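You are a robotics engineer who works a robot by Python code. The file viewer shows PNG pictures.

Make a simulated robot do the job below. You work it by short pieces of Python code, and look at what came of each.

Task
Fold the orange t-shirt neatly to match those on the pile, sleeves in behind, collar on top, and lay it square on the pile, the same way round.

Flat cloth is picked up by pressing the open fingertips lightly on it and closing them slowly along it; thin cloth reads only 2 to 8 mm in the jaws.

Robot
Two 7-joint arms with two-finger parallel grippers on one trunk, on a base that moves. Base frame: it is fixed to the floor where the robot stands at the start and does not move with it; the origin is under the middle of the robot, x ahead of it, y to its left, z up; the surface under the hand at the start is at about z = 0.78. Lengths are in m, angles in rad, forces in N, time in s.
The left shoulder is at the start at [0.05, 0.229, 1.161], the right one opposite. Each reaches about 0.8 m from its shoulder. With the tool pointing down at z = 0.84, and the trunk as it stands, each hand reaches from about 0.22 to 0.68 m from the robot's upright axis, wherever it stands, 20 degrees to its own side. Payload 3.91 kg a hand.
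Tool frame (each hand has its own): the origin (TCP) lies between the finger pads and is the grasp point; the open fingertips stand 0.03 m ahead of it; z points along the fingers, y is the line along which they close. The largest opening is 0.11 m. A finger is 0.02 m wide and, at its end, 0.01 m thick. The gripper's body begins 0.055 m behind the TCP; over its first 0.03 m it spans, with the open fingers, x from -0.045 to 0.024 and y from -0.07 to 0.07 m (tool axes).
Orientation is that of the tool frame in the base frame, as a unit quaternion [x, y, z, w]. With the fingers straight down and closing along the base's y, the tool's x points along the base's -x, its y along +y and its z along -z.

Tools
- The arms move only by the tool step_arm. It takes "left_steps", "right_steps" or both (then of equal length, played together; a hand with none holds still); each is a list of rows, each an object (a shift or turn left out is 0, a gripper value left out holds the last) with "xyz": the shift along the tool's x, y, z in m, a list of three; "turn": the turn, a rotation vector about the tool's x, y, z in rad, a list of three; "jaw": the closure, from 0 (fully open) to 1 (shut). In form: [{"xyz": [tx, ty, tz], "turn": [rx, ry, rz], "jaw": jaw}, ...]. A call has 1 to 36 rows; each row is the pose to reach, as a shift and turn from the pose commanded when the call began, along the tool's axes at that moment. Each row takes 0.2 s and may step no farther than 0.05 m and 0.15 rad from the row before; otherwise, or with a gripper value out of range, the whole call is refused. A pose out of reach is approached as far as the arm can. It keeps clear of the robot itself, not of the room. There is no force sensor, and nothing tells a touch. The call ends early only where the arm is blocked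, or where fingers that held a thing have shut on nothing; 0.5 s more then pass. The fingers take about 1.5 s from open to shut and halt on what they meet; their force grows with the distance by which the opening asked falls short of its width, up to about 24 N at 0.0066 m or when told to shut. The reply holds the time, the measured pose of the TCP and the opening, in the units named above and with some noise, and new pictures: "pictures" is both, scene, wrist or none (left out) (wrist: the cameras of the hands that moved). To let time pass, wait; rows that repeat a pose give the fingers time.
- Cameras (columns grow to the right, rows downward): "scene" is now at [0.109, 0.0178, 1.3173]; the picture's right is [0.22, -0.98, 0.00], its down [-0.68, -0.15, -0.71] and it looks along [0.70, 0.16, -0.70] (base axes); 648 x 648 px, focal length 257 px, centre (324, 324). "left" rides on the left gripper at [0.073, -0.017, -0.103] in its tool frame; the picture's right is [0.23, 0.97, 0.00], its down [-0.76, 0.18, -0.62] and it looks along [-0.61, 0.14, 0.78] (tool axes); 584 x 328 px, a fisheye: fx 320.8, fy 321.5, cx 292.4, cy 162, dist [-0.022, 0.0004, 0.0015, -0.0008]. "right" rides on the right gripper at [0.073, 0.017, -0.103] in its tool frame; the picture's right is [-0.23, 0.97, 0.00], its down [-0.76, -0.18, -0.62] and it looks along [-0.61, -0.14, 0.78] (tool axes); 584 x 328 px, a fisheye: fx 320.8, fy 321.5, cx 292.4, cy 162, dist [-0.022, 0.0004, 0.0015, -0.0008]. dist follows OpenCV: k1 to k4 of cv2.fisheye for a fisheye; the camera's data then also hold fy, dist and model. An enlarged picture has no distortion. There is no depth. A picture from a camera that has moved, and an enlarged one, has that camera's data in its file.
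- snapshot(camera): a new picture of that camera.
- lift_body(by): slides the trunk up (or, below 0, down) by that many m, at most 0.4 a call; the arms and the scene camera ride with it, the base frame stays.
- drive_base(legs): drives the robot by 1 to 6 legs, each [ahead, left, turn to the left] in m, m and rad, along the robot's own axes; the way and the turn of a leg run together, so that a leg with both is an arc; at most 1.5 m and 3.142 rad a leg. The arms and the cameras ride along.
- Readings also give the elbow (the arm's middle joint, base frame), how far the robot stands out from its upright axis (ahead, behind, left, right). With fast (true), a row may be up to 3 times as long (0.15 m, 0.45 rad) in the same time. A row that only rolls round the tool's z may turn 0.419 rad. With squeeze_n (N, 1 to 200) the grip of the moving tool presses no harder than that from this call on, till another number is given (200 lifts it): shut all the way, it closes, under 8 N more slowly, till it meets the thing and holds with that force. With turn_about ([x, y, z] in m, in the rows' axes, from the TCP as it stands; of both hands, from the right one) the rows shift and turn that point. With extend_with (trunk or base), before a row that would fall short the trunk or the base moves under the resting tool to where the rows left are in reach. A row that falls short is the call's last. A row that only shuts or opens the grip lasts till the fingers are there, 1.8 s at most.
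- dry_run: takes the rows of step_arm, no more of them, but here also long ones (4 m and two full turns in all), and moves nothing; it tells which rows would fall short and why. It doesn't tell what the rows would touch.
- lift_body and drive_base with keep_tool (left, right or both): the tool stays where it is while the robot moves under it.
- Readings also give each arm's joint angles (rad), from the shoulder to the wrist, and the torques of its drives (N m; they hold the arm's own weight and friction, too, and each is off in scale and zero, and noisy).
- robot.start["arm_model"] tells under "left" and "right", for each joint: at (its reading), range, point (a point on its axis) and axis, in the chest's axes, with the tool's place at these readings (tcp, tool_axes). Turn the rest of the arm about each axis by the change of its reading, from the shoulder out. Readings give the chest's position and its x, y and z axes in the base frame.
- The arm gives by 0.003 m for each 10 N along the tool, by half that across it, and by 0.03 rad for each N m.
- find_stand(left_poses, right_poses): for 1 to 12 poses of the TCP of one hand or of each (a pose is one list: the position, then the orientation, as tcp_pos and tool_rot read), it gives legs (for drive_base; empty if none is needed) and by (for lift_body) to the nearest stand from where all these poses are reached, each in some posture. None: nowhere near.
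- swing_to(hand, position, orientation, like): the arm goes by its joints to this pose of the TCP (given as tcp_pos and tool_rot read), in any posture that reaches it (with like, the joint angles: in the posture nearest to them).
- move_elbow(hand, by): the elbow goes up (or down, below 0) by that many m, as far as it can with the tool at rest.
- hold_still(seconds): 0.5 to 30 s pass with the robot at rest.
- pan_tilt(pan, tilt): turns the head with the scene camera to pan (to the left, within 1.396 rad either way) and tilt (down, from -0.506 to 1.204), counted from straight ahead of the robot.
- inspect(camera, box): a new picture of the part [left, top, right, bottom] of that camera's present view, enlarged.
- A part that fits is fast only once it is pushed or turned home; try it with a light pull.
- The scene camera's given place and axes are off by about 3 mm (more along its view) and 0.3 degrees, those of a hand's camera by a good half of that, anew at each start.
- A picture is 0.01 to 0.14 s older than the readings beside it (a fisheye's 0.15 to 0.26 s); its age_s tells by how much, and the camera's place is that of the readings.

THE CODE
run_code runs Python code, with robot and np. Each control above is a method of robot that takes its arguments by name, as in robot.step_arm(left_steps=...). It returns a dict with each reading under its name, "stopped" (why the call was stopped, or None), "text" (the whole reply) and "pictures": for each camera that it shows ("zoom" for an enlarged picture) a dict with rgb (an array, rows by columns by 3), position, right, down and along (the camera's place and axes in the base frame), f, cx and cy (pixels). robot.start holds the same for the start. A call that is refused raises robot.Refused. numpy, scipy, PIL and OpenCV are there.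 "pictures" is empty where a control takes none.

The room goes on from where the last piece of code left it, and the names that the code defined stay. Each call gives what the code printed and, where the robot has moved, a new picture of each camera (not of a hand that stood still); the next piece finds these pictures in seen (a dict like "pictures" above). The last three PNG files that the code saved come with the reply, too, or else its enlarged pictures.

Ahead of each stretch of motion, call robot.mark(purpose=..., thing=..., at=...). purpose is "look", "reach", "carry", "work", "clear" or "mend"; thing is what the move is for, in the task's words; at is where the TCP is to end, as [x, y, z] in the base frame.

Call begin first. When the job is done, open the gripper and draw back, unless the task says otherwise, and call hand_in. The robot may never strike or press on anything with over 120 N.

Request:
begin()

```text
The code runs in /workdir/runs/start0.
clock: 0.0
left_tcp_pos: [0.4608, 0.3447, 1.1514]
left_tool_rot: [0.002, 1.0, -0.001, -0.001]
left_grip_width: 0.11
left_joint angles: [2.461, -0.346, 2.272, 1.552, 0.724, 1.382, 2.327]
left_joint torques: [9.73, 1.01, -5.37, -4.77, -0.01, -0.11, 0.03]
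left_elbow: [0.247, 0.138, 1.3841]
right_tcp_pos: [0.4121, -0.0726, 1.051]
right_tool_rot: [0.001, 1.0, 0.0, 0.003]
right_grip_width: 0.11
right_joint angles: [1.717, 0.499, -1.487, 1.841, -1.41, 1.681, -1.784]
right_joint torques: [11.91, -0.68, 5.36, -1.07, 0.01, -0.01, 0.14]
right_elbow: [0.3289, -0.36, 1.204]
trunk travel left (down, up): [-0.381, 0.122]
robot x, y, heading: [-0.0011, 0.0001, -0.003]
stands out: [0.51, 0.3, 0.42, 0.42]
chest position: [0.0001, 0.0001, 1.161]
chest axes: [[1.0, 0.0, 0.0], [0.0, 1.0, 0.0], [0.0, 0.0, 1.0]]
head pan, tilt: [0.22, 0.777]
at 0 s; pictures: scene, right, left
```

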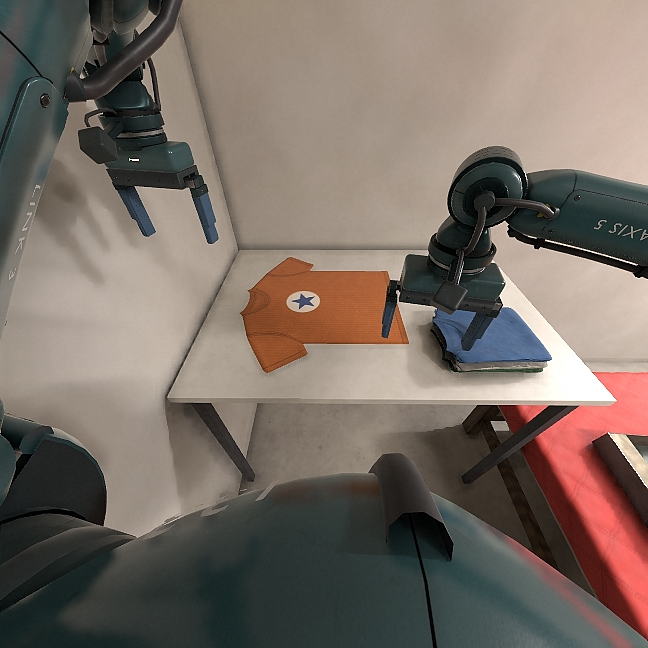

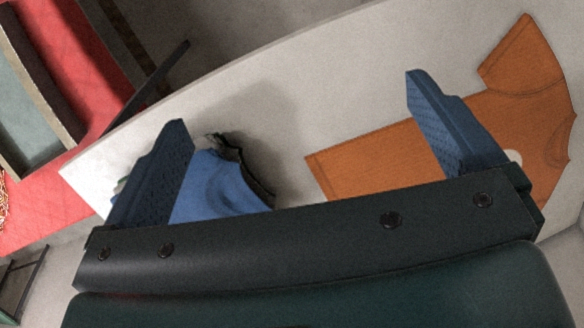

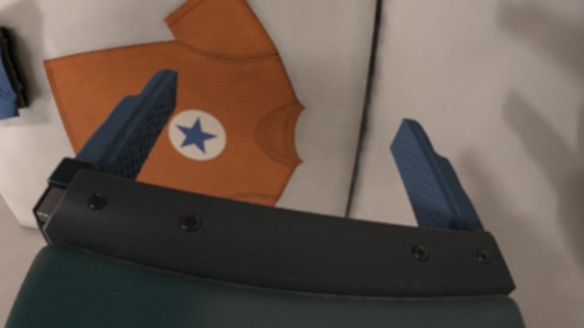

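```python
import json
print(robot.start.keys())
for k,v in robot.start.items():
    if k not in('pictures','text'): print(k,v)
for c,p in robot.start['pictures'].items():
    print(c,{k:(v if k!='rgb' else v.shape) for k,v in p.items()})
r=robot.inspect(camera='scene',box=[220,230,420,430])
r2=robot.inspect(camera='scene',box=[420,270,570,420])
print(r['text']); print({k:(v if k!='rgb' else v.shape) for k,v in r['pictures']['zoom'].items()})
```

```text
dict_keys(['stopped', 'text', 'clock', 'left_tcp_pos', 'left_tool_rot', 'left_grip_width', 'left_joint angles', 'left_joint torques', 'left_elbow', 'right_tcp_pos', 'right_tool_rot', 'right_grip_width', 'right_joint angles', 'right_joint torques', 'right_elbow', 'trunk travel left (down, up)', 'robot x, y, heading', 'stands out', 'chest position', 'chest axes', 'head pan, tilt', 'pictures', 'arm_model'])
stopped None
clock 0.0
left_tcp_pos [0.4608, 0.3447, 1.1514]
left_tool_rot [0.002, 1.0, -0.001, -0.001]
left_grip_width 0.11
left_joint angles [2.461, -0.346, 2.272, 1.552, 0.724, 1.382, 2.327]
left_joint torques [9.73, 1.01, -5.37, -4.77, -0.01, -0.11, 0.03]
left_elbow [0.247, 0.138, 1.3841]
right_tcp_pos [0.4121, -0.0726, 1.051]
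right_tool_rot [0.001, 1.0, 0.0, 0.003]
right_grip_width 0.11
right_joint angles [1.717, 0.499, -1.487, 1.841, -1.41, 1.681, -1.784]
right_joint torques [11.91, -0.68, 5.36, -1.07, 0.01, -0.01, 0.14]
right_elbow [0.3289, -0.36, 1.204]
trunk travel left (down, up) [-0.381, 0.122]
robot x, y, heading [-0.0011, 0.0001, -0.003]
stands out [0.51, 0.3, 0.42, 0.42]
chest position [0.0001, 0.0001, 1.161]
chest axes [[1.0, 0.0, 0.0], [0.0, 1.0, 0.0], [0.0, 0.0, 1.0]]
head pan, tilt [0.22, 0.777]
arm_model {'left': {'at': [2.46074, -0.34558, 2.27172, 1.55107, 0.72466, 1.3823, 2.3267], 'range': [[-1.15192, 2.96706], [-0.40143, 2.56563], [-2.56563, 2.56563], [0.03491, 2.51327], [-2.86234, 2.86234], [-2.00713, 2.00713], [-3.00197, 3.00197]], 'point': [[0.05, 0.1646, 0.0], [0.05, 0.229, 0.0], [0.1051, 0.1975, 0.068], [0.2469, 0.1384, 0.2225], [0.3233, 0.1997, 0.219], [0.4612, 0.345, 0.1801], [0.461, 0.3449, 0.1251]], 'axis': [[0.0, -1.0, 0.0], [-0.777, 0.0, 0.6295], [-0.5923, 0.3387, -0.7311], [-0.4563, 0.6068, 0.6508], [-0.6756, -0.7122, 0.1904], [-0.7255, 0.6883, 0.0001], [0.0022, 0.0021, 1.0]], 'slides': [False, False, False, False, False, False, False], 'tcp': [0.4607, 0.3446, -0.0099], 'tool_axes': [[-1.0, 0.0031, 0.0022], [0.0031, 1.0, -0.0021], [-0.0022, -0.0021, -1.0]]}, 'right': {'at': [1.71775, 0.49829, -1.48772, 1.8408, -1.41075, 1.68145, -1.78285], 'range': [[-1.15192, 2.96706], [-0.40143, 2.56563], [-2.56563, 2.56563], [0.03491, 2.51327], [-2.86234, 2.86234], [-2.00713, 2.00713], [-3.00197, 3.00197]], 'point': [[0.05, -0.1646, 0.0], [0.05, -0.229, 0.0], [0.1308, -0.2734, 0.012], [0.3285, -0.3597, 0.0429], [0.368, -0.271, 0.057], [0.4109, -0.0729, 0.0798], [0.4113, -0.0728, 0.0248]], 'axis': [[0.0, -1.0, 0.0], [0.1464, 0.0, -0.9892], [0.8689, -0.4779, 0.1286], [-0.1852, -0.073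, 0.98], [0.2106, 0.9711, 0.1121], [-0.9771, 0.2126, -0.0062], [0.0064, 0.0004, -1.0]], 'slides': [False, False, False, False, False, False, False], 'tcp': [0.4122, -0.0728, -0.1102], 'tool_axes': [[-1.0, 0.0022, -0.0064], [0.0022, 1.0, 0.0004], [0.0064, 0.0004, -1.0]]}}
scene {'position': array([0.109 , 0.0178, 1.3173]), 'right': array([ 0.2179, -0.976 ,  0.    ]), 'down': array([-0.6845, -0.1528, -0.7128]), 'along': array([ 0.6957,  0.1553, -0.7014]), 'f': 257.4, 'cx': 324.0, 'cy': 324.0, 'age_s': 0.037, 'rgb': (648, 648, 3)}
right {'position': array([ 0.3384, -0.0548,  1.1539]), 'right': array([0.2293, 0.9733, 0.0024]), 'down': array([ 0.7574, -0.18  ,  0.6277]), 'along': array([ 0.6114, -0.1421, -0.7785]), 'f': 320.8, 'cx': 292.4, 'cy': 162.0, 'fy': 321.5, 'dist': array([-0.022 ,  0.0004,  0.0015, -0.0008]), 'model': 'fisheye', 'age_s': 0.23, 'rgb': (328, 584, 3)}
left {'position': array([0.3874, 0.3279, 1.2556]), 'right': array([-2.242e-01,  9.746e-01, -9.000e-04]), 'down': array([0.7636, 0.1762, 0.6212]), 'along': array([ 0.6055,  0.1386, -0.7837]), 'f': 320.8, 'cx': 292.4, 'cy': 162.0, 'fy': 321.5, 'dist': array([-0.022 ,  0.0004,  0.0015, -0.0008]), 'model': 'fisheye', 'age_s': 0.186, 'rgb': (328, 584, 3)}
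3.24 times; it has an f, cx and cy of its own
{'position': array([0.109 , 0.0178, 1.3173]), 'right': array([ 0.2179, -0.976 ,  0.    ]), 'down': array([-0.6845, -0.1528, -0.7128]), 'along': array([ 0.6957,  0.1553, -0.7014]), 'f': 834.1, 'cx': 337.0, 'cy': 304.6, 'age_s': 0.037, 'rgb': (648, 648, 3)}
at 0 s; pictures: 002_zoom.png, 003_zoom.png
```

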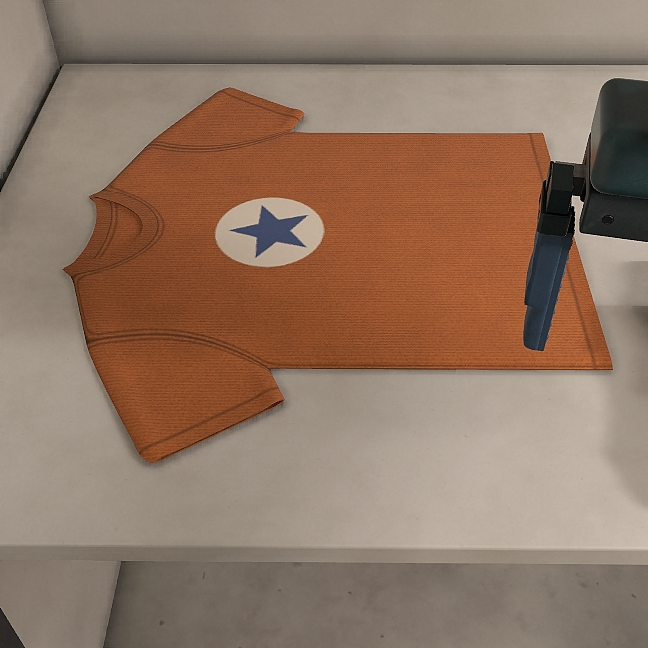

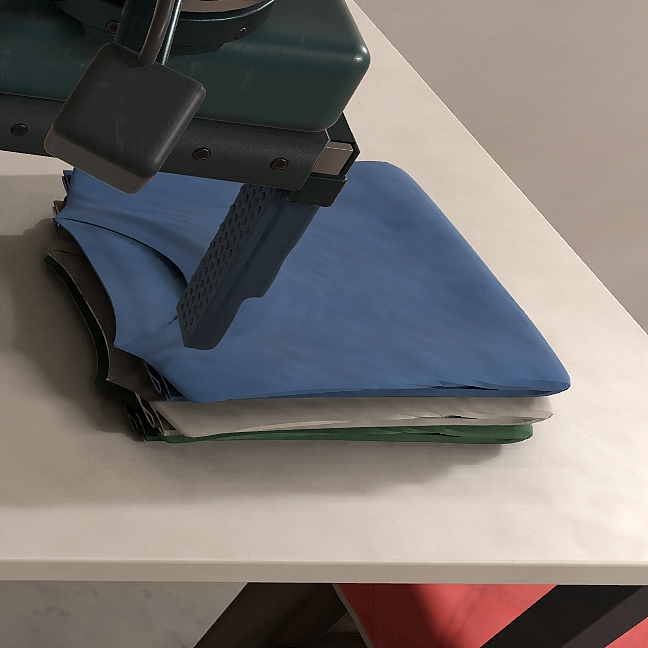

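```python
import cv2
from PIL import Image
from scipy.spatial.transform import Rotation as R
def proj(p,P):
    P=np.asarray(P,float); d=P-p['position']
    x=d@p['right']; y=d@p['down']; z=d@p['along']
    if p.get('model')=='fisheye':
        r=np.hypot(x,y); th=np.arctan2(r,z); k=p['dist']
        td=th*(1+k[0]*th**2+k[1]*th**4+k[2]*th**6+k[3]*th**8)
        s=td/np.maximum(r,1e-9)
        return np.stack([p['f']*x*s+p['cx'],p['fy']*y*s+p['cy']],-1)
    z=np.where(z>1e-3,z,1e-3)
    return np.stack([p['f']*x/z+p['cx'],p['f']*y/z+p['cy']],-1)
def ray(p,u,v):
    if p.get('model')=='fisheye':
        a=(u-p['cx'])/p['f']; b=(v-p['cy'])/p['fy']; td=np.hypot(a,b); th=td; k=p['dist']
        for _ in range(10): th=td/(1+k[0]*th**2+k[1]*th**4+k[2]*th**6+k[3]*th**8)
        d=np.array([np.sin(th)*a/td,np.sin(th)*b/td,np.cos(th)])
    else: d=np.array([(u-p['cx'])/p['f'],(v-p['cy'])/p['f'],1])
    d=d[0]*p['right']+d[1]*p['down']+d[2]*p['along']
    return d/np.linalg.norm(d)
def hit(p,u,v,z):
    d=ray(p,u,v); return p['position']+d*(z-p['position'][2])/d[2]
def tri(obs):
    A=np.zeros((3,3));b=np.zeros(3)
    for p,u,v in obs:
        d=ray(p,u,v);M=np.eye(3)-np.outer(d,d);A+=M;b+=M@p['position']
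    X=np.linalg.solve(A,b)
    return X,[np.round(proj(p,X)-[u,v],1) for p,u,v in obs]
S0=robot.start['pictures']
s=S0['scene']
for n,(u,v) in dict(NL=(167,399),NR=(616,402),FL=(239,250),FR=(493,250)).items(): print(n,hit(s,u,v,0.78))
z1=r['pictures']['zoom']; z2=r2['pictures']['zoom']
for n,(u,v) in dict(hemN=(612,369),hemF=(542,133),pitN=(271,368),pitF=(291,132),slN1=(284,402),slN2=(150,463),shN=(88,345),neckN=(64,270),neckF=(90,196),shF=(150,146),slF2=(226,88),slF1=(304,112),star=(270,232)).items(): print(n,hit(z1,u,v,0.78).round(4))
print(tri([(z1,612,369),(S0['right'],304,157),(S0['left'],44,61)]))
print(tri([(z1,270,232),(S0['left'],197,135)]))
print(tri([(z1,64,270),(S0['left'],305,107),(S0['right'],578,116)]))
print(tri([(z1,284,402),(S0['left'],165,19),(S0['right'],478,71)]))
```

```text
NL [0.32374833 0.43511664 0.78      ]
NR [ 0.53974553 -0.56682156  0.78      ]
FL [0.9969996  0.58221139 0.78      ]
FR [ 1.22970163 -0.46008868  0.78      ]
hemN [ 0.6166 -0.1088  0.78  ]
hemF [ 0.9711 -0.0337  0.78  ]
pitN [0.5545 0.1749 0.78  ]
pitF [0.9096 0.2513 0.78  ]
slN1 [0.5212 0.1544 0.78  ]
slN2 [0.4409 0.2394 0.78  ]
shN [0.5452 0.3385 0.78  ]
neckN [0.6311 0.4025 0.78  ]
neckF [0.7449 0.4276 0.78  ]
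shF [0.8468 0.4006 0.78  ]
slF2 [0.9878 0.3559 0.78  ]
slF1 [0.9549 0.2472 0.78  ]
star [0.729  0.2254 0.78  ]
(array([ 0.62052484, -0.10650412,  0.78167714]), [array([-2.4, -5.1]), array([-2.4, -2.3]), array([0.2, 0. ])])
(array([0.7352989 , 0.22695836, 0.77540882]), [array([ 0.5, -0.6]), array([ 0.3, -0.3])])
(array([0.63342995, 0.40415735, 0.78639074]), [array([-2. , -6.8]), array([-0.8,  0.6]), array([-1.6, -3.8])])
(array([0.52415875, 0.15766978, 0.78480604]), [array([-3.2, -7.1]), array([-0.4,  0.6]), array([-3.1, -4.1])])
at 0 s; pictures: none, as the robot has not moved
```

```python
TH=0.212
ea=np.array([np.cos(TH),np.sin(TH),0]); eb=np.array([-np.sin(TH),np.cos(TH),0]); ez=np.array([0,0,1.])
def W(a,b,z): return a*ea+b*eb+z*ez
def T(P): P=np.asarray(P); return np.array([P@ea,P@eb,P[2]])
def rect(p,z,ar=(0.35,1.2),br=(-0.75,0.45),res=0.001,name=None,grid=0.1):
    A=np.arange(ar[1],ar[0],-res); B=np.arange(br[1],br[0],-res)
    AA,BB=np.meshgrid(A,B,indexing='ij')
    P=AA[...,None]*ea+BB[...,None]*eb+z*ez
    uv=proj(p,P).astype(np.float32)
    im=cv2.remap(np.ascontiguousarray(p['rgb']),uv[...,0],uv[...,1],cv2.INTER_CUBIC)
    if grid:
        ov=im.copy()
        for a in np.arange(np.ceil(ar[0]/grid)*grid,ar[1],grid):
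            y=int(round((ar[1]-a)/res)); cv2.line(ov,(0,y),(im.shape[1],y),(0,255,255),1); cv2.putText(im,'%.2f'%a,(2,y-2),0,0.4,(255,255,0),1);cv2.putText(ov,'%.2f'%a,(2,y-2),0,0.4,(255,255,0),1)
        for b in np.arange(np.ceil(br[0]/grid)*grid,br[1],grid):
            x=int(round((br[1]-b)/res)); cv2.line(ov,(x,0),(x,im.shape[0]),(0,255,255),1); cv2.putText(im,'%.2f'%b,(x+2,12),0,0.4,(255,255,0),1);cv2.putText(ov,'%.2f'%b,(x+2,12),0,0.4,(255,255,0),1)
        im=cv2.addWeighted(im,0.7,ov,0.3,0)
    if name: Image.fromarray(im).save(name)
    return im
rect(s,0.78,name='a.png')
rect(z1,0.78,ar=(0.42,1.1),br=(-0.3,0.35),res=0.0007,name='b.png',grid=0.05)
rect(z2,0.82,ar=(0.42,0.9),br=(-0.7,-0.25),res=0.0006,name='c.png',grid=0.05)
for n,(u,v) in dict(hemN=(612,369),hemF=(542,133),pitN=(271,368),pitF=(291,132),slN1=(284,402),slN2=(150,463),shN=(88,345),neckN=(64,270),neckF=(90,196),shF=(150,146),slF2=(226,88),slF1=(304,112),star=(270,232)).items(): print(n,T(hit(z1,u,v,0.782)).round(4))
for n,(u,v) in dict(NL=(167,399),NR=(616,402),FL=(239,250),FR=(493,250)).items(): print(n,T(hit(s,u,v,0.78)))
```

```text
hemN [ 0.5782 -0.2353  0.782 ]
hemF [ 0.9391 -0.2364  0.782 ]
pitN [0.5771 0.0541 0.782 ]
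pitF [0.939  0.0541 0.782 ]
slN1 [0.5404 0.0411 0.782 ]
slN2 [0.48   0.1407 0.782 ]
shN [0.6024 0.2154 0.782 ]
neckN [0.6994 0.2598 0.782 ]
neckF [0.8156 0.2603 0.782 ]
shF [0.9091 0.2127 0.782 ]
slF2 [1.0371 0.1395 0.782 ]
slF1 [0.9823 0.0406 0.782 ]
star [0.7577 0.0667 0.782 ]
NL [0.40805557 0.35725358 0.78      ]
NR [ 0.40839366 -0.66770243  0.78      ]
FL [1.09718513 0.35939265 0.78      ]
FR [ 1.10536131 -0.70853657  0.78      ]
at 0 s; pictures: a.png, b.png, c.png
```

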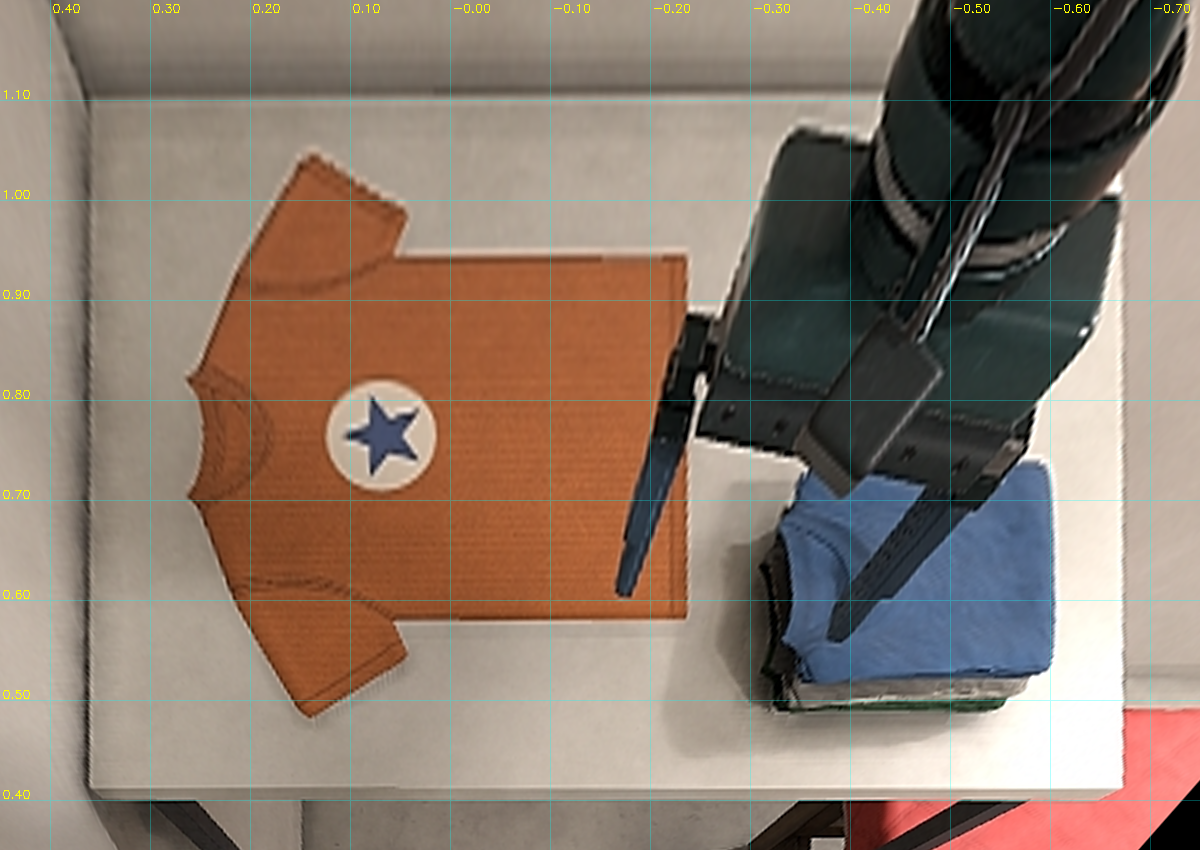

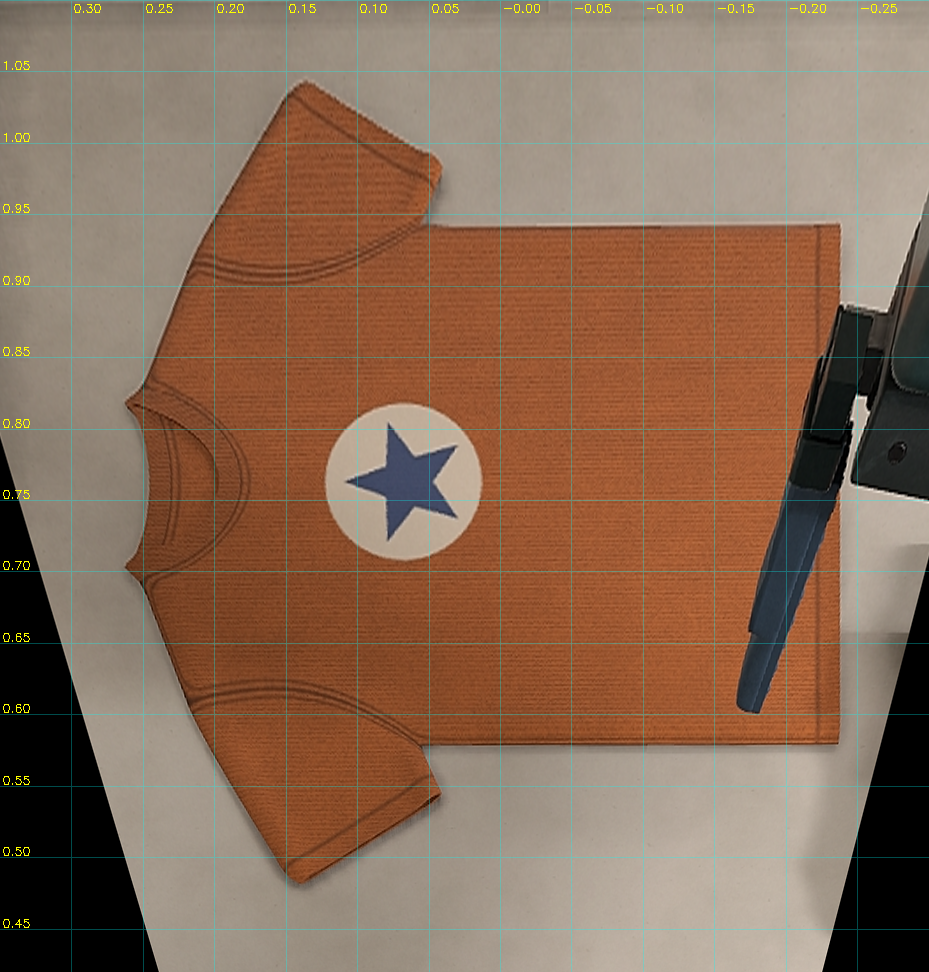

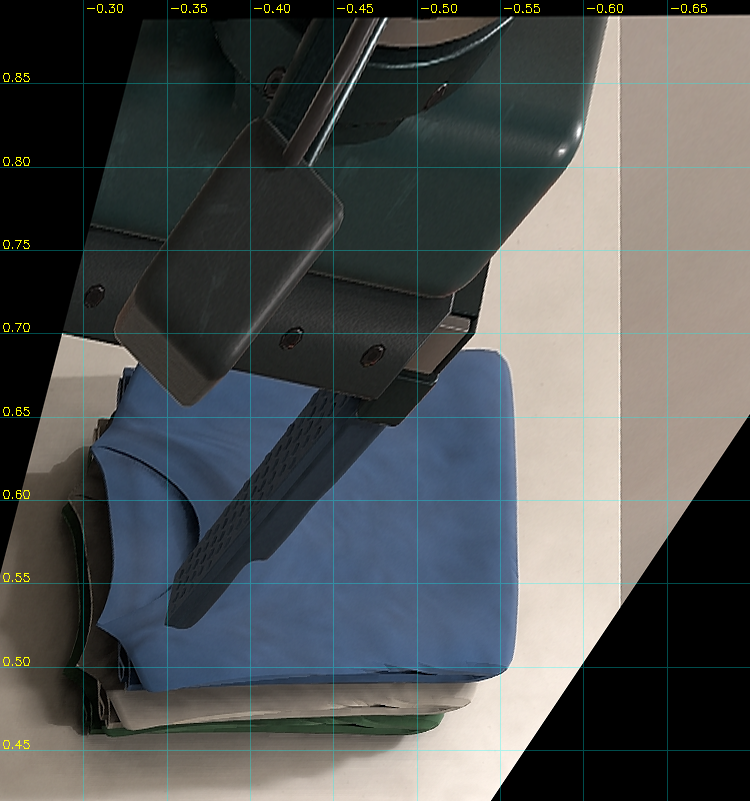

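```python
zp=robot.inspect(camera='scene',box=[428,285,556,413])['pictures']['zoom']
zs=robot.inspect(camera='scene',box=[232,272,340,380])['pictures']['zoom']
zp2=robot.inspect(camera='scene',box=[425,320,485,380])['pictures']['zoom']
d=robot.dry_run(left_steps=[{'xyz':[-0.15,0,0.3],'turn':[0,0,-1.5]}])
print(d)
print(T(hit(s,250,480,0)),T(hit(s,467,482,0)),T(hit(s,240,490,0)))
```

```text
{'stopped': None, 'text': 'left hand would fall short: row 1 (row 1: joint 2, 7 at its end (1 is at the shoulder); short by 0.161 m and 0.716 rad; another posture of the arm reaches the last pose; with extend_with the robot looks for a place from which the rows are in reach)', 'left hand would fall short': 'row 1 (row 1: joint 2, 7 at its end (1 is at the shoulder); short by 0.161 m and 0.716 rad; another posture of the arm reaches the last pose; with extend_with the robot looks for a place from which the rows are in reach)', 'pictures': {}}
[0.44219236 0.33115385 0.        ] [ 0.44174097 -0.64560002  0.        ] [0.40302712 0.36696466 0.        ]
at 0 s; pictures: scene, 004_zoom.png, 005_zoom.png, 006_zoom.png
```

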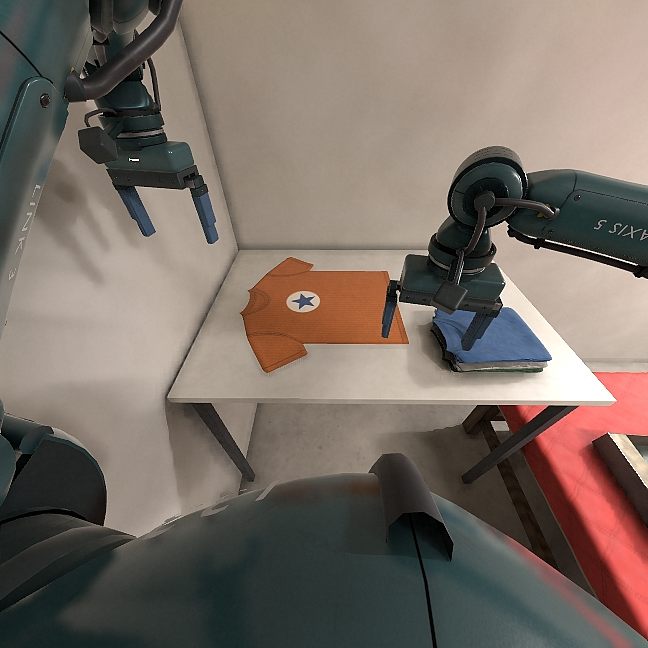

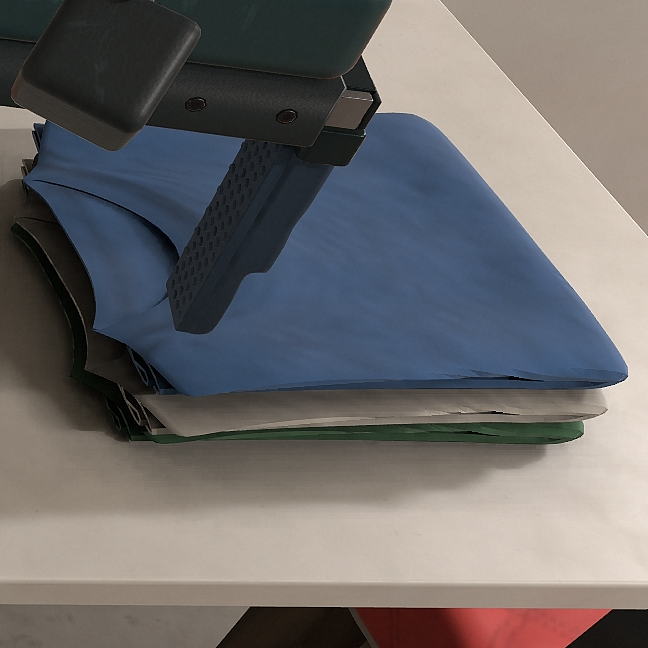

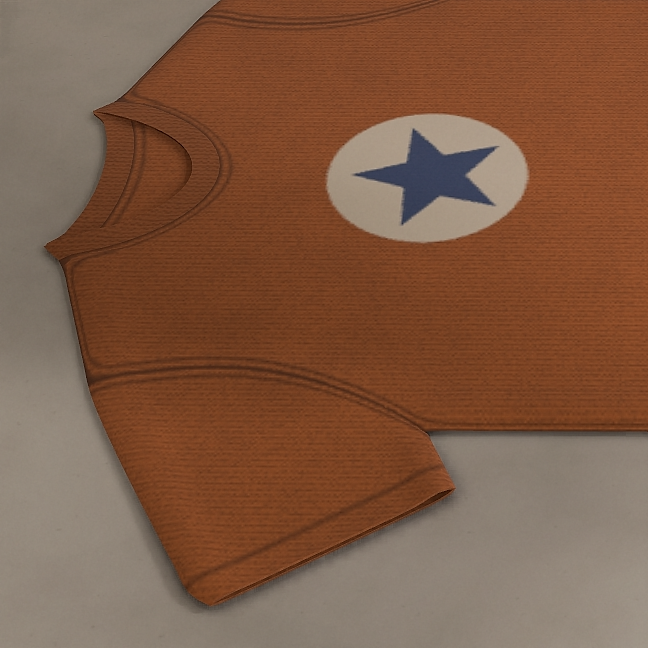

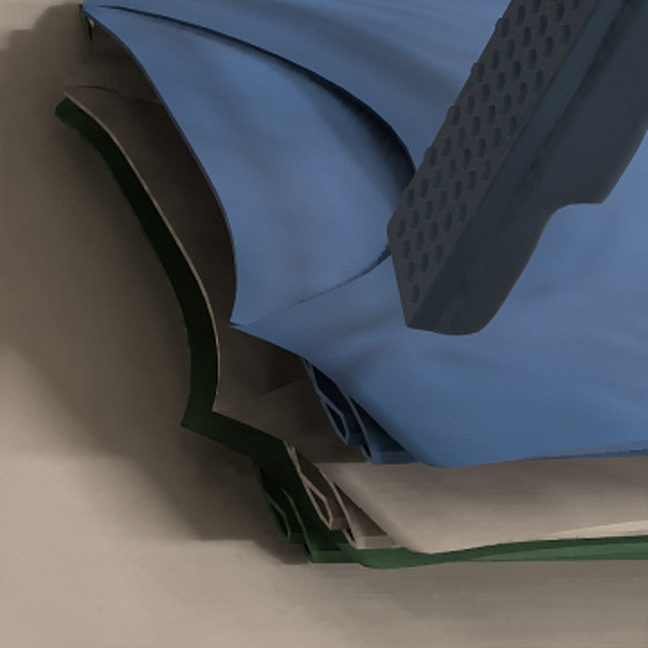

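```python
from scipy.optimize import least_squares
AM=robot.start['arm_model']
def fk(h,q):
    m=AM[h]; Rm=np.eye(3); t=np.zeros(3); pts=[]
    for i in range(7):
        p=np.array(m['point'][i]); a=np.array(m['axis'][i]); a=a/np.linalg.norm(a)
        pts.append(Rm@p+t)
        Ri=R.from_rotvec(a*(q[i]-m['at'][i])).as_matrix()
        t=Rm@(p-Ri@p)+t; Rm=Rm@Ri
    return Rm@np.array(m['tcp'])+t, Rm@np.array(m['tool_axes']).T, np.array(pts)
def ik(h,p,Rt,q0,w=0.01):
    m=AM[h]; lo,hi=np.array(m['range']).T
    def f(q):
        P,Q,_=fk(h,q)
        return np.r_[(P-p)*10,R.from_matrix(Q@Rt.T).as_rotvec()*2,w*(q-q0)]
    o=least_squares(f,np.clip(q0,lo+.021,hi-.021),bounds=(lo+.02,hi-.02))
    return o.x,np.linalg.norm(o.fun[:6])
# tool rotation in table frame: yaw = direction of tool x (angle from +a, ccw); lean = where the wrist leans to (da,db)
def Rt(yaw,la=0,lb=0):
    x=np.array([np.cos(yaw),np.sin(yaw),0]); z=np.array([0,0,-1.]); y=np.cross(z,x)
    return R.from_rotvec([-lb,la,0]).as_matrix()@np.c_[x,y,z]
def postures(h,stand,P,Rr,n=30,seed=0):
    rg=np.random.default_rng(seed); lo,hi=np.array(AM[h]['range']).T; out=[]
    for i in range(n):
        q,e=ik(h,np.array(P)-stand,Rr,rg.uniform(lo,hi),w=1e-4)
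        if e<0.01: out.append(q)
    return out
np.set_printoptions(precision=3,suppress=True,linewidth=160)
stand=np.array([0.15,-0.15,1.161])
for h,P in(('left',[0.658,0.22,0.81]),('right',[0.658,-0.22,0.81])):
  for yaw in(np.pi/2,-np.pi/2):
    print(h,yaw)
    qs=postures(h,stand,P,Rt(yaw),n=24)
    for q in sorted(qs,key=lambda q:q[2]): print('  ',q,'elbow',fk(h,q)[2][3]+stand)
```

```text
left 1.5707963267948966
   [ 1.782  0.732 -2.546  1.325 -1.111  0.836  1.904] elbow [0.436 0.278 1.195]
   [ 1.782  0.732 -2.546  1.325 -1.111  0.836  1.904] elbow [0.436 0.278 1.195]
   [ 0.709  0.758 -0.655  1.325  0.947 -1.629 -1.305] elbow [0.364 0.283 0.994]
   [ 0.62   0.644 -0.423  1.325 -2.376  1.733  1.746] elbow [0.362 0.258 0.966]
   [ 0.618  0.639 -0.415  1.325 -2.382  1.737  1.743] elbow [0.362 0.258 0.965]
   [ 0.582  0.559 -0.282  1.325  0.635 -1.793 -1.468] elbow [0.362 0.239 0.95 ]
   [ 0.579  0.55  -0.268  1.325  0.621 -1.799 -1.476] elbow [0.362 0.236 0.948]
   [ 0.957 -0.308  1.124  1.325  2.191  1.627  0.706] elbow [0.451 0.002 0.995]
   [ 1.352 -0.357  1.761  1.326 -1.43  -1.265 -2.581] elbow [ 0.489 -0.011  1.093]
   [ 1.466 -0.326  1.945  1.325  1.571  1.151  0.553] elbow [ 0.497 -0.003  1.122]
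   [ 1.565 -0.279  2.115  1.326 -1.711 -1.041 -2.581] elbow [0.503 0.01  1.149]
   [ 1.643 -0.226  2.255  1.325  1.299  0.949  0.584] elbow [0.506 0.025 1.17 ]
   [ 1.689 -0.185  2.345  1.325  1.205  0.889  0.609] elbow [0.507 0.036 1.183]
   [ 1.782 -0.076  2.546  1.326 -2.186 -0.759 -2.438] elbow [0.507 0.067 1.21 ]
left -1.5707963267948966
   [ 1.782  0.732 -2.546  1.325 -1.111  0.836 -1.237] elbow [0.436 0.278 1.195]
   [ 1.641  0.841 -2.252  1.326  1.799 -0.978  1.969] elbow [0.419 0.3   1.164]
   [ 1.326  0.929 -1.718  1.325 -1.635  1.203 -1.152] elbow [0.395 0.315 1.109]
   [ 1.142  0.929 -1.427  1.325 -1.771  1.315 -1.167] elbow [0.384 0.315 1.08 ]
   [ 0.935  0.888 -1.087  1.325 -1.937  1.447 -1.207] elbow [0.374 0.308 1.044]
   [ 0.606  0.618 -0.377  1.326 -2.416  1.753 -1.417] elbow [0.362 0.253 0.96 ]
   [ 0.551  0.345  0.017  1.326 -2.842  1.894 -1.674] elbow [0.37  0.184 0.923]
   [ 0.564  0.215  0.185  1.326  0.084 -1.919  1.327] elbow [0.378 0.149 0.916]
   [ 0.784 -0.193  0.813  1.326 -0.669 -1.779  0.851] elbow [0.427 0.034 0.953]
   [ 1.278 -0.366  1.642  1.325  1.799  1.337 -2.567] elbow [ 0.484 -0.013  1.074]
   [ 1.526 -0.3    2.048  1.326 -1.653 -1.085  0.555] elbow [0.501 0.004 1.138]
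   [ 1.773 -0.089  2.524  1.326 -2.155 -0.772  0.69 ] elbow [0.507 0.063 1.207]
   [ 1.782 -0.076  2.546  1.325  0.956  0.759 -2.438] elbow [0.507 0.067 1.21 ]
right 1.5707963267948966
   [ 1.775  0.027 -2.546  1.294 -0.927  0.766 -0.695] elbow [ 0.507 -0.376  1.208]
   [ 1.549  0.236 -2.094  1.293  1.707 -1.059  2.598] elbow [ 0.505 -0.435  1.145]
   [ 1.454  0.28  -1.929  1.294 -1.576  1.165 -0.535] elbow [ 0.5   -0.447  1.119]
   [ 1.368  0.304 -1.789  1.294 -1.688  1.253 -0.541] elbow [ 0.495 -0.453  1.096]
   [ 1.018  0.282 -1.222  1.294 -2.126  1.581 -0.656] elbow [ 0.461 -0.447  1.008]
   [ 0.785  0.14  -0.805  1.294 -2.509  1.784 -0.845] elbow [ 0.428 -0.408  0.952]
   [ 0.738  0.089 -0.706  1.293  0.527 -1.823  2.235] elbow [ 0.42  -0.394  0.942]
   [ 0.657 -0.026 -0.511  1.295 -2.842  1.882 -1.045] elbow [ 0.403 -0.361  0.926]
   [ 0.559 -0.381 -0.021  1.295  2.817  1.877 -1.444] elbow [ 0.369 -0.263  0.928]
right -1.5707963267948966
   [ 1.776  0.027 -2.546  1.294 -0.927  0.766  2.447] elbow [ 0.507 -0.376  1.208]
   [ 1.776  0.027 -2.546  1.294 -0.927  0.766  2.447] elbow [ 0.507 -0.376  1.208]
   [ 1.122  0.309 -1.393  1.294  1.152 -1.486 -0.606] elbow [ 0.473 -0.455  1.033]
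   [ 0.987  0.271 -1.171  1.294  0.973 -1.608 -0.674] elbow [ 0.458 -0.444  1.   ]
   [ 0.831  0.179 -0.894  1.294  0.722 -1.745 -0.796] elbow [ 0.436 -0.419  0.963]
   [ 0.795  0.149 -0.825  1.294  0.654 -1.775 -0.833] elbow [ 0.43  -0.411  0.955]
   [ 0.794  0.149 -0.823  1.295 -2.49   1.777  2.307] elbow [ 0.43  -0.41   0.954]
   [ 0.704  0.047 -0.631  1.294  0.442 -1.849 -0.957] elbow [ 0.413 -0.382  0.935]
at 0 s; pictures: none, as the robot has not moved
```

```python
RT=R.from_euler('z',TH).as_matrix()   # table frame -> base frame
last=robot.start
def meas(h,r=None):
    r=r or last
    return RT.T@np.array(r[h+'_tcp_pos']), RT.T@R.from_quat(r[h+'_tool_rot']).as_matrix()
def relrows(p0,R0,poses):
    out=[]
    for p,Q,j in poses:
        row={'xyz':[float(x) for x in R0.T@(np.array(p)-p0)],'turn':[float(x) for x in R.from_matrix(R0.T@Q).as_rotvec()]}
        if j is not None: row['jaw']=float(j)
        out.append(row)
    return out
ZT=0.78
def tip(a,b,h,yaw=np.pi/2,la=0,lb=0,j=None):
    Q=Rt(yaw,la,lb); return (np.array([a,b,ZT+h])-0.03*Q[:,2],Q,j)
print(Rt(np.pi/2,0.3,0), Rt(np.pi/2,0,0.3))
def plan(b,an):
    return [tip(0.658,b,0.06),tip(0.658,b,0),tip(0.658,b,0.21),tip(an,b,0.01,la=-0.4),tip(an-0.02,b,0.06,la=-0.4),tip(an+0.2,b,0.06),tip(an+0.2,b,0),tip(an+0.03,b,0.17),tip(an+0.2,b,0.01,la=0.3),tip(an+0.22,b,0.06,la=0.25)]
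for a0,b0,an in((0.14,-0.13,0.49),(0.16,-0.13,0.50),(0.16,-0.08,0.50),(0.14,-0.05,0.49),(0.10,-0.10,0.49)):
    kw={}
    for h,b in(('left',0.22),('right',-0.22)):
        p0=np.array(last[h+'_tcp_pos'])+[a0,b0,0]; R0=R.from_quat(last[h+'_tool_rot']).as_matrix()
        kw[h+'_steps']=relrows(p0,R0,plan(b,an))
    try: print(a0,b0,an,robot.dry_run(**kw)['text'])
    except robot.Refused as e: print('ref',e)
    for h,b in(('left',0.22),('right',-0.22)):
        q=np.array(last[h+'_joint angles']); st=np.array([a0,b0,1.161])
        if (a0,b0)==(0.14,-0.13):
          for p,Q,_ in plan(b,an):
            q,e=ik(h,p-st,Q,q); print('   ',h,q,round(e,3),fk(h,q)[2][3]+st)
```

```text
[[ 0.     0.955 -0.296]
 [ 1.    -0.     0.   ]
 [-0.    -0.296 -0.955]] [[ 0.     1.     0.   ]
 [ 0.955 -0.    -0.296]
 [-0.296  0.    -0.955]]
0.14 -0.13 0.49 left hand would fall short: row 8 (row 8: the arm would meet the robot's body; short by 0.036 m and 0.0 rad; another posture of the arm reaches the last pose; with extend_with the robot looks for a place from which the rows are in reach)
    left [ 1.927 -0.137  2.546  1.392  0.874  0.829  0.783] 0.0 [0.485 0.068 1.253]
    left [ 1.773 -0.119  2.546  1.302  0.954  0.773  0.76 ] 0.0 [0.496 0.073 1.207]
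    left [ 2.189 -0.236  2.396  1.435  0.806  1.13   0.813] 0.0 [0.447 0.04  1.325]
    left [ 1.677 -0.381  2.37   2.254  2.433  1.136 -0.623] 0.0 [ 0.483 -0.003  1.178]
    left [ 1.827 -0.381  2.334  2.403  2.315  1.173 -0.662] 0.0 [ 0.477 -0.003  1.222]
    left [ 1.529 -0.341  1.847  1.212  1.504  1.286  0.705] 0.0 [0.488 0.013 1.143]
    left [ 1.422 -0.296  1.88   1.113  1.545  1.193  0.736] 0.0 [0.488 0.027 1.11 ]
    left [ 2.294 -0.381  2.368  2.047  1.075  0.921  0.352] 0.0 [ 0.419 -0.003  1.344]
    left [1.456 0.004 2.247 0.52  0.886 1.424 1.164] 0.001 [0.496 0.116 1.113]
    left [ 1.559 -0.014  2.235  0.566  0.884  1.45   1.145] 0.0 [0.5   0.11  1.145]
    right [ 1.4    0.386 -1.636  1.365 -1.7    1.413 -0.576] 0.0 [ 0.48  -0.457  1.11 ]
    right [ 1.305  0.349 -1.679  1.275 -1.758  1.311 -0.606] 0.0 [ 0.477 -0.446  1.081]
    right [ 1.636  0.403 -1.513  1.409 -1.525  1.663 -0.561] 0.0 [ 0.482 -0.462  1.181]
    right [ 1.13   0.59  -1.797  2.225 -2.55   1.508  0.184] 0.0 [ 0.431 -0.515  1.042]
    right [ 1.195  0.591 -1.731  2.371 -2.441  1.64   0.232] 0.0 [ 0.439 -0.515  1.06 ]
    right [ 1.262  0.305 -1.377  1.183 -1.88   1.548 -0.717] 0.0 [ 0.478 -0.433  1.073]
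    right [ 1.178  0.267 -1.416  1.083 -1.928  1.435 -0.76 ] 0.0 [ 0.472 -0.422  1.048]
    right [ 1.355  0.56  -1.301  2.021 -1.672  1.787 -0.146] 0.0 [ 0.458 -0.507  1.108]
    right [ 1.256 -0.015 -1.402  0.45  -1.73   1.63  -1.113] 0.001 [ 0.485 -0.335  1.068]
    right [ 1.339  0.01  -1.386  0.503 -1.725  1.676 -1.083] 0.0 [ 0.493 -0.342  1.093]
0.16 -0.13 0.5 every row is in reach
0.16 -0.08 0.5 left hand would fall short: row 4, 5, 6, 8, 9 (row 4: the arm would meet the robot's body; short by 0.227 m and 0.384 rad; another posture of the arm reaches the last pose; with extend_with the robot looks for a place from which the rows are in reach)
0.14 -0.05 0.49 left hand would fall short: row 3, 4, 5, 6, 8, 9 (row 3: the arm would meet the robot's body; short by 0.03 m and 0.0 rad; another posture of the arm reaches the last pose; with extend_with the robot looks for a place from which the rows are in reach)
0.1 -0.1 0.49 left hand would fall short: row 8, 9, 10 (row 8: the arm would meet the robot's body; short by 0.072 m and 0.0 rad; no clear posture reaches the last pose from here; it does with the base 0.1 m ahead and 0.0 to the left; it does with the tool turned by [0.367, -0.367, -0.087] rad about the base axes; with extend_with the robot looks for a place from which the rows are in reach)
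right hand would fall short: row 9, 10 (row 9: the arm is stretched; short by 0.022 m and 0.035 rad; no clear posture reaches the last pose from here; it does with the base 0.1 m ahead and 0.0 to the left; it does with the tool turned by [0.367, -0.367, -0.087] rad about the base axes; with extend_with the robot looks for a place from which the rows are in reach)
at 0 s; pictures: scene
```

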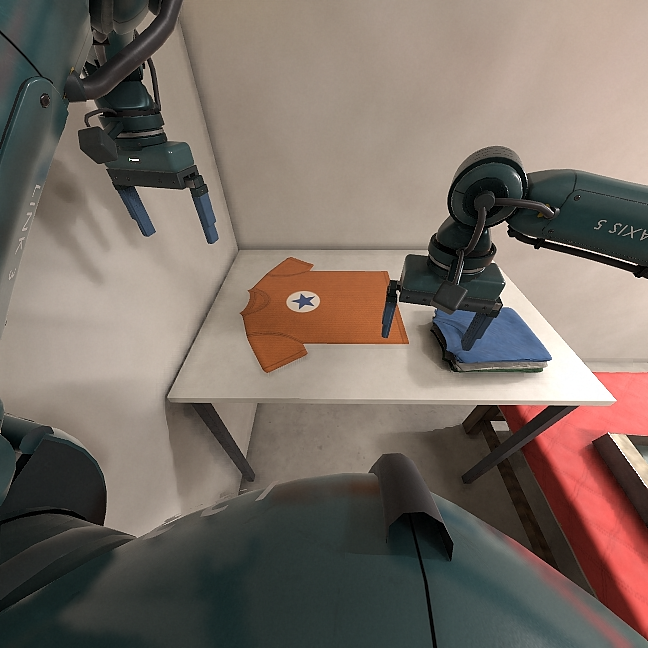

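```python
def plan(b,an):
    return [tip(0.658,b,0.06),tip(0.658,b,0),tip(0.658,b,0.21),tip(an,b,0.01,la=-0.45),tip(an-0.03,b,0.06,la=-0.45),tip(an+0.2,b,0.06),tip(an+0.2,b,0),tip(an+0.03,b,0.18),tip(an+0.2,b,0.01,la=0.3),tip(an+0.22,b,0.06,la=0.2)]
for a0 in(0.14,0.16,0.18):
 for b0 in(-0.13,-0.16,-0.19):
  for an in(0.49,0.51):
    kw={}
    for h,b in(('left',0.22),('right',-0.22)):
        p0=np.array(last[h+'_tcp_pos'])+[a0,b0,0]; R0=R.from_quat(last[h+'_tool_rot']).as_matrix()
        kw[h+'_steps']=relrows(p0,R0,plan(b,an))
    t=robot.dry_run(**kw)['text']
    print(a0,b0,an,' | '.join(l[:125] for l in t.split('\n')))
```

```text
0.14 -0.13 0.49 every row is in reach
0.14 -0.13 0.51 left hand would fall short: row 8, 9 (row 8: the arm would meet the robot's body; short by 0.036 m and 0.0 rad; another postu | right hand would fall short: row 9, 10 (row 9: the arm is stretched; short by 0.011 m and 0.017 rad; another posture of the a
0.14 -0.16 0.49 every row is in reach
0.14 -0.16 0.51 left hand would fall short: row 9, 10 (row 9: the arm is stretched; short by 0.013 m and 0.017 rad; another posture of the ar | right hand would fall short: row 9, 10 (row 9: the arm is stretched; short by 0.019 m and 0.017 rad; the last pose is in reac
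0.14 -0.19 0.49 left hand would fall short: row 9 (row 9: the arm is stretched; short by 0.005 m and 0.0 rad; another posture of the arm reac | right hand would fall short: row 9 (row 9: the arm is stretched; short by 0.009 m and 0.017 rad; another posture of the arm r
0.14 -0.19 0.51 left hand would fall short: row 9, 10 (row 9: the arm is stretched; short by 0.021 m and 0.017 rad; the last pose is in reach | right hand would fall short: row 9, 10 (row 9: the arm is stretched; short by 0.026 m and 0.035 rad; no clear posture reaches
0.16 -0.13 0.49 every row is in reach
0.16 -0.13 0.51 every row is in reach
0.16 -0.16 0.49 every row is in reach
0.16 -0.16 0.51 every row is in reach
0.16 -0.19 0.49 every row is in reach
0.16 -0.19 0.51 left hand would fall short: row 9 (row 9: the arm is stretched; short by 0.005 m and 0.0 rad; another posture of the arm reac | right hand would fall short: row 9 (row 9: the arm is stretched; short by 0.009 m and 0.017 rad; another posture of the arm r
0.18 -0.13 0.49 left hand would fall short: row 5 (row 5: joint 4 at its end (1 is at the shoulder); short by 0.011 m and 0.0 rad; another po
0.18 -0.13 0.51 every row is in reach
0.18 -0.16 0.49 every row is in reach
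0.18 -0.16 0.51 every row is in reach
0.18 -0.19 0.49 every row is in reach
0.18 -0.19 0.51 every row is in reach
at 0 s; pictures: scene
```

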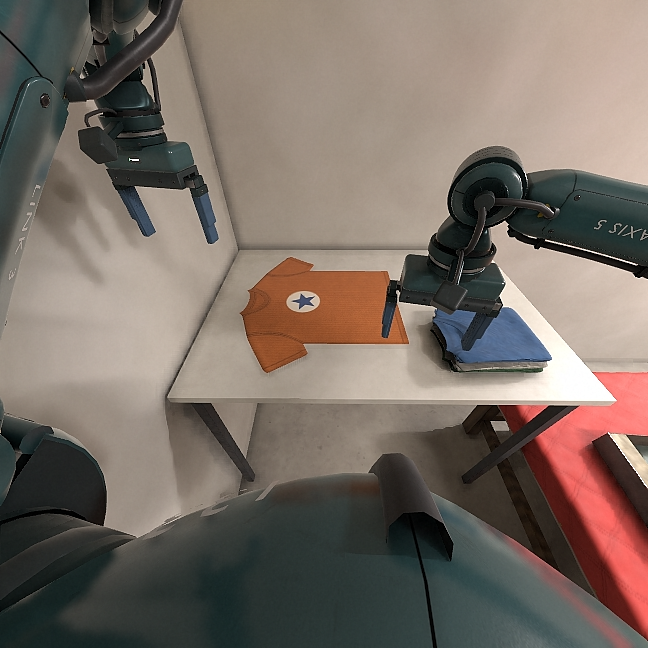

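```python
def leg_to(a,b,head=TH):
    x,y,h=last['robot x, y, heading']; G=W(a,b,0)[:2]-[x,y]
    d=np.array([[np.cos(h),np.sin(h)],[-np.sin(h),np.cos(h)]])@G; t=head-h
    if abs(t)>1e-4:
        V=np.array([[np.sin(t),-(1-np.cos(t))],[1-np.cos(t),np.sin(t)]])/t; d=np.linalg.solve(V,d)
    return [float(d[0]),float(d[1]),float(t)]
def show(r):
    print('stopped:',r['stopped'],'clock',r.get('clock'))
    for h in('left','right'):
        if h+'_tcp_pos' not in r: continue
        p,Q=meas(h,r); print(h,'tip',np.round(p+0.03*Q[:,2],4).tolist(),'z',Q[:,2],'x',Q[:,0],'w',r[h+'_grip_width'],'elbow',T(r[h+'_elbow'])); print('    q',r[h+'_joint angles'],'tq',r[h+'_joint torques'])
    x,y,hh=r['robot x, y, heading']; print('base',T([x,y,0])[:2],hh,'chest z',r['chest position'][2])
robot.mark(purpose='reach',thing='orange t-shirt',at=W(0.658,0.0,0.81).tolist())
last=robot.drive_base(legs=[leg_to(0.17,-0.16)])
show(last)
s1=last['pictures']['scene']
```

```text
stopped: None clock 2.7
left tip [0.6337, 0.1835, 1.1215] z [-0.002 -0.002 -1.   ] x [-1.     0.01   0.002] w 0.11 elbow [ 0.405 -0.     1.403]
    q [2.545, -0.267, 2.414, 1.552, 0.588, 1.312, 2.421] tq [9.89, 0.2, -4.72, -4.93, 0.05, -0.2, 0.01]
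right tip [0.5826, -0.2338, 1.0214] z [ 0.006 -0.001 -1.   ] x [-1.     0.01  -0.006] w 0.11 elbow [ 0.498 -0.52   1.204]
    q [1.717, 0.499, -1.487, 1.841, -1.41, 1.681, -1.784] tq [12.18, -0.84, 5.32, -0.81, -0.09, -0.03, 0.16]
base [ 0.174 -0.158] 0.204 chest z 1.1612
at 3 s; pictures: scene, right, left
```

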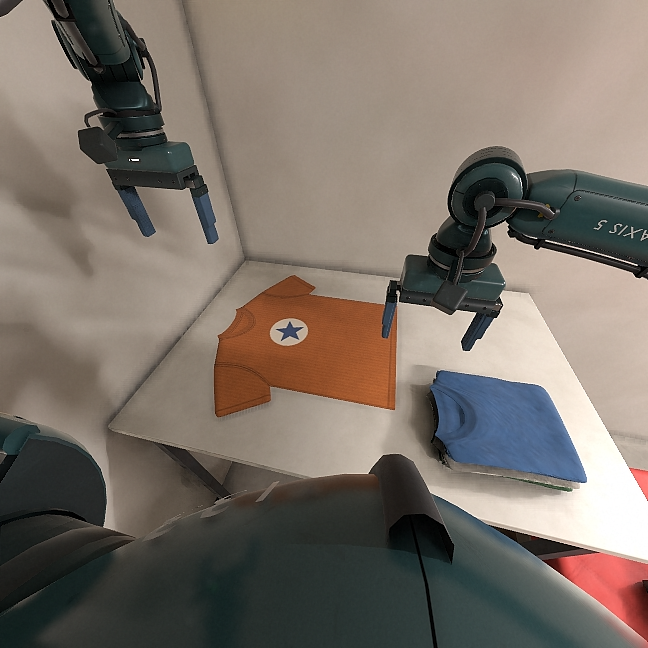

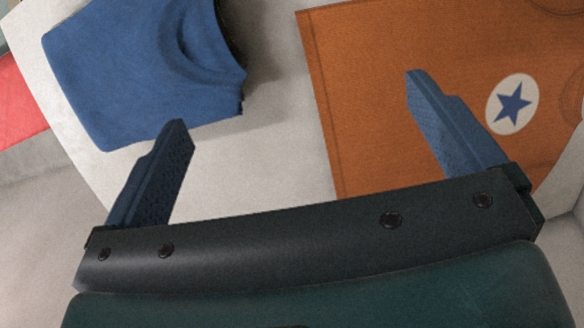

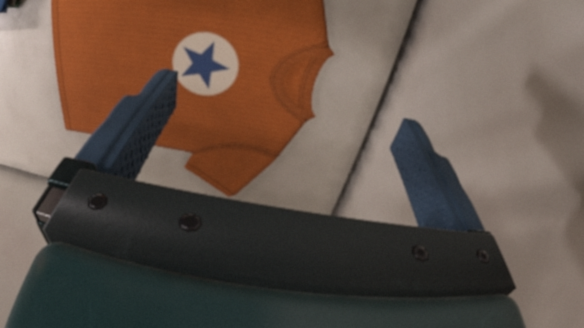

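```python
S1=dict(seen)
zp_1=robot.inspect(camera='scene',box=[420,340,600,520])['pictures']['zoom']
z1_1=robot.inspect(camera='scene',box=[200,250,410,460])['pictures']['zoom']
print(zp_1['position'],zp_1['along'])
```

```text
[ 0.303 -0.079  1.317] [ 0.65   0.294 -0.701]
at 3 s; pictures: 036_zoom.png, 037_zoom.png
```

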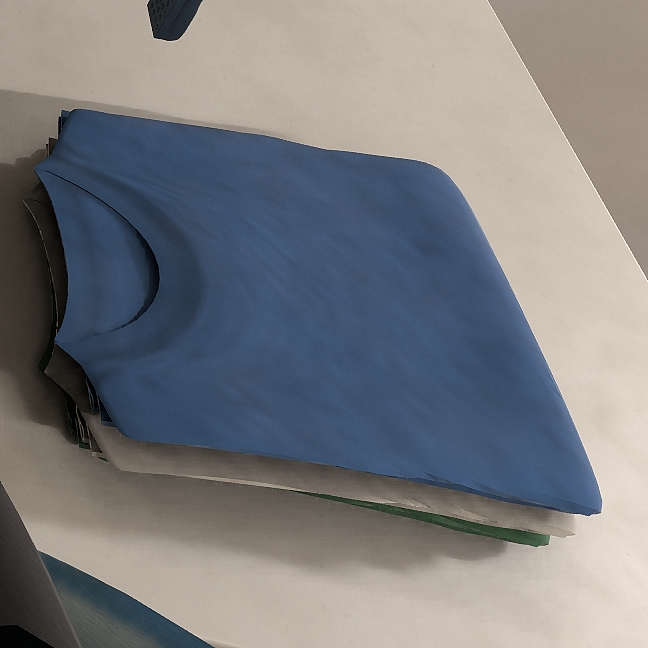

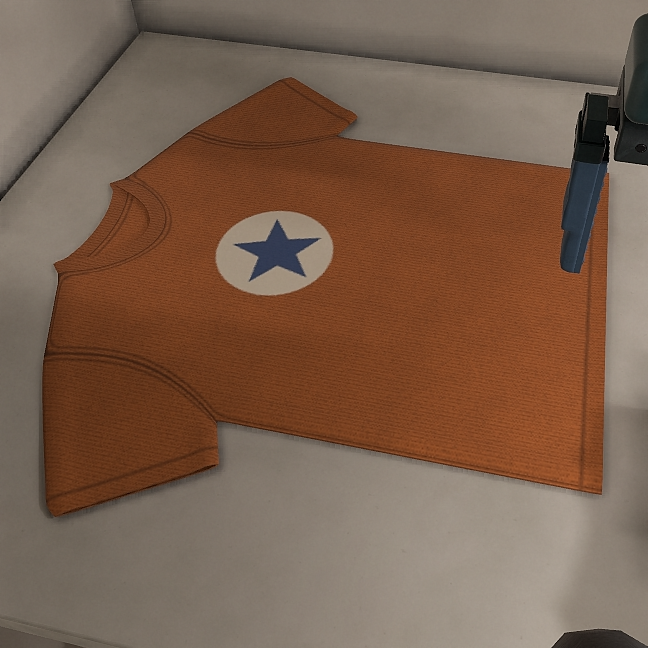

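```python
def tt(n,obs):
    X,e=tri(obs); print(n,T(X).round(4).tolist(),[x.tolist() for x in e])
tt('hemN',[(z1,612,369),(z1_1,602,494)])
tt('hemN+r',[(z1,612,369),(z1_1,602,494),(S1['right'],295,12),(S0['right'],304,157),(S0['left'],44,61)])
tt('pitN',[(z1,271,368),(z1_1,218,421)])
tt('neckN',[(z1,64,270),(z1_1,54,264)])
tt('neckF',[(z1,90,196),(z1_1,110,183)])
tt('star',[(z1,270,232),(z1_1,277,252)])
tt('star+',[(z1,270,232),(z1_1,277,252),(S1['left'],205,64),(S1['right'],512,104),(S0['left'],197,135)])
tt('slN1',[(z1,284,402),(z1_1,219,465)])
tt('blue neckN',[(zp,94,329),(zp_1,55,342)])
tt('blue neckF',[(zp,24,180),(zp_1,35,169)])
tt('blue NR',[(zp,628,375),(zp_1,602,508)])
tt('green NR',[(zp,584,430),(zp_1,550,540)])
tt('green neck',[(zp,72,376),(zp_1,39,369)])
tt('table FL',[(z1,62,64),(z1_1,140,31)])
rect(zp_1,0.825,ar=(0.42,0.76),br=(-0.62,-0.25),res=0.0004,name='a.png',grid=0.05)
rect(z1_1,0.782,ar=(0.42,1.1),br=(-0.3,0.4),res=0.0007,name='b.png',grid=0.05);
```

```text
hemN [0.5838, -0.2384, 0.7753] [[0.4, 0.2], [-0.4, -0.4]]
hemN+r [0.5841, -0.2344, 0.7813] [[-2.8, -4.7], [-4.4, -6.0], [-4.2, -1.5], [-2.3, -2.5], [0.4, -0.1]]
pitN [0.5804, 0.0545, 0.7782] [[0.0, 0.0], [-0.0, -0.1]]
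neckN [0.7073, 0.2635, 0.7754] [[-0.3, -0.4], [0.3, 0.4]]
neckF [0.8227, 0.2631, 0.7769] [[-0.1, -0.2], [0.1, 0.2]]
star [0.7711, 0.068, 0.7706] [[0.2, 0.2], [-0.2, -0.3]]
star+ [0.7644, 0.0683, 0.7804] [[-1.0, -3.0], [-3.6, -2.5], [-0.7, 0.2], [-3.0, -3.0], [0.0, 0.2]]
slN1 [0.5474, 0.0419, 0.7735] [[-0.1, -0.1], [0.1, 0.1]]
blue neckN [0.5198, -0.3045, 0.8268] [[0.2, 0.1], [-0.2, -0.1]]
blue neckF [0.6274, -0.3029, 0.824] [[0.3, 0.2], [-0.2, -0.2]]
blue NR [0.4936, -0.5468, 0.8268] [[0.0, -0.0], [-0.1, 0.0]]
green NR [0.489, -0.546, 0.7891] [[0.3, 0.1], [-0.3, -0.1]]
green neck [0.5222, -0.3078, 0.7864] [[0.5, 0.3], [-0.4, -0.4]]
table FL [1.1192, 0.3667, 0.7693] [[-0.0, -0.1], [0.0, 0.1]]
at 3 s; pictures: a.png, b.png
```

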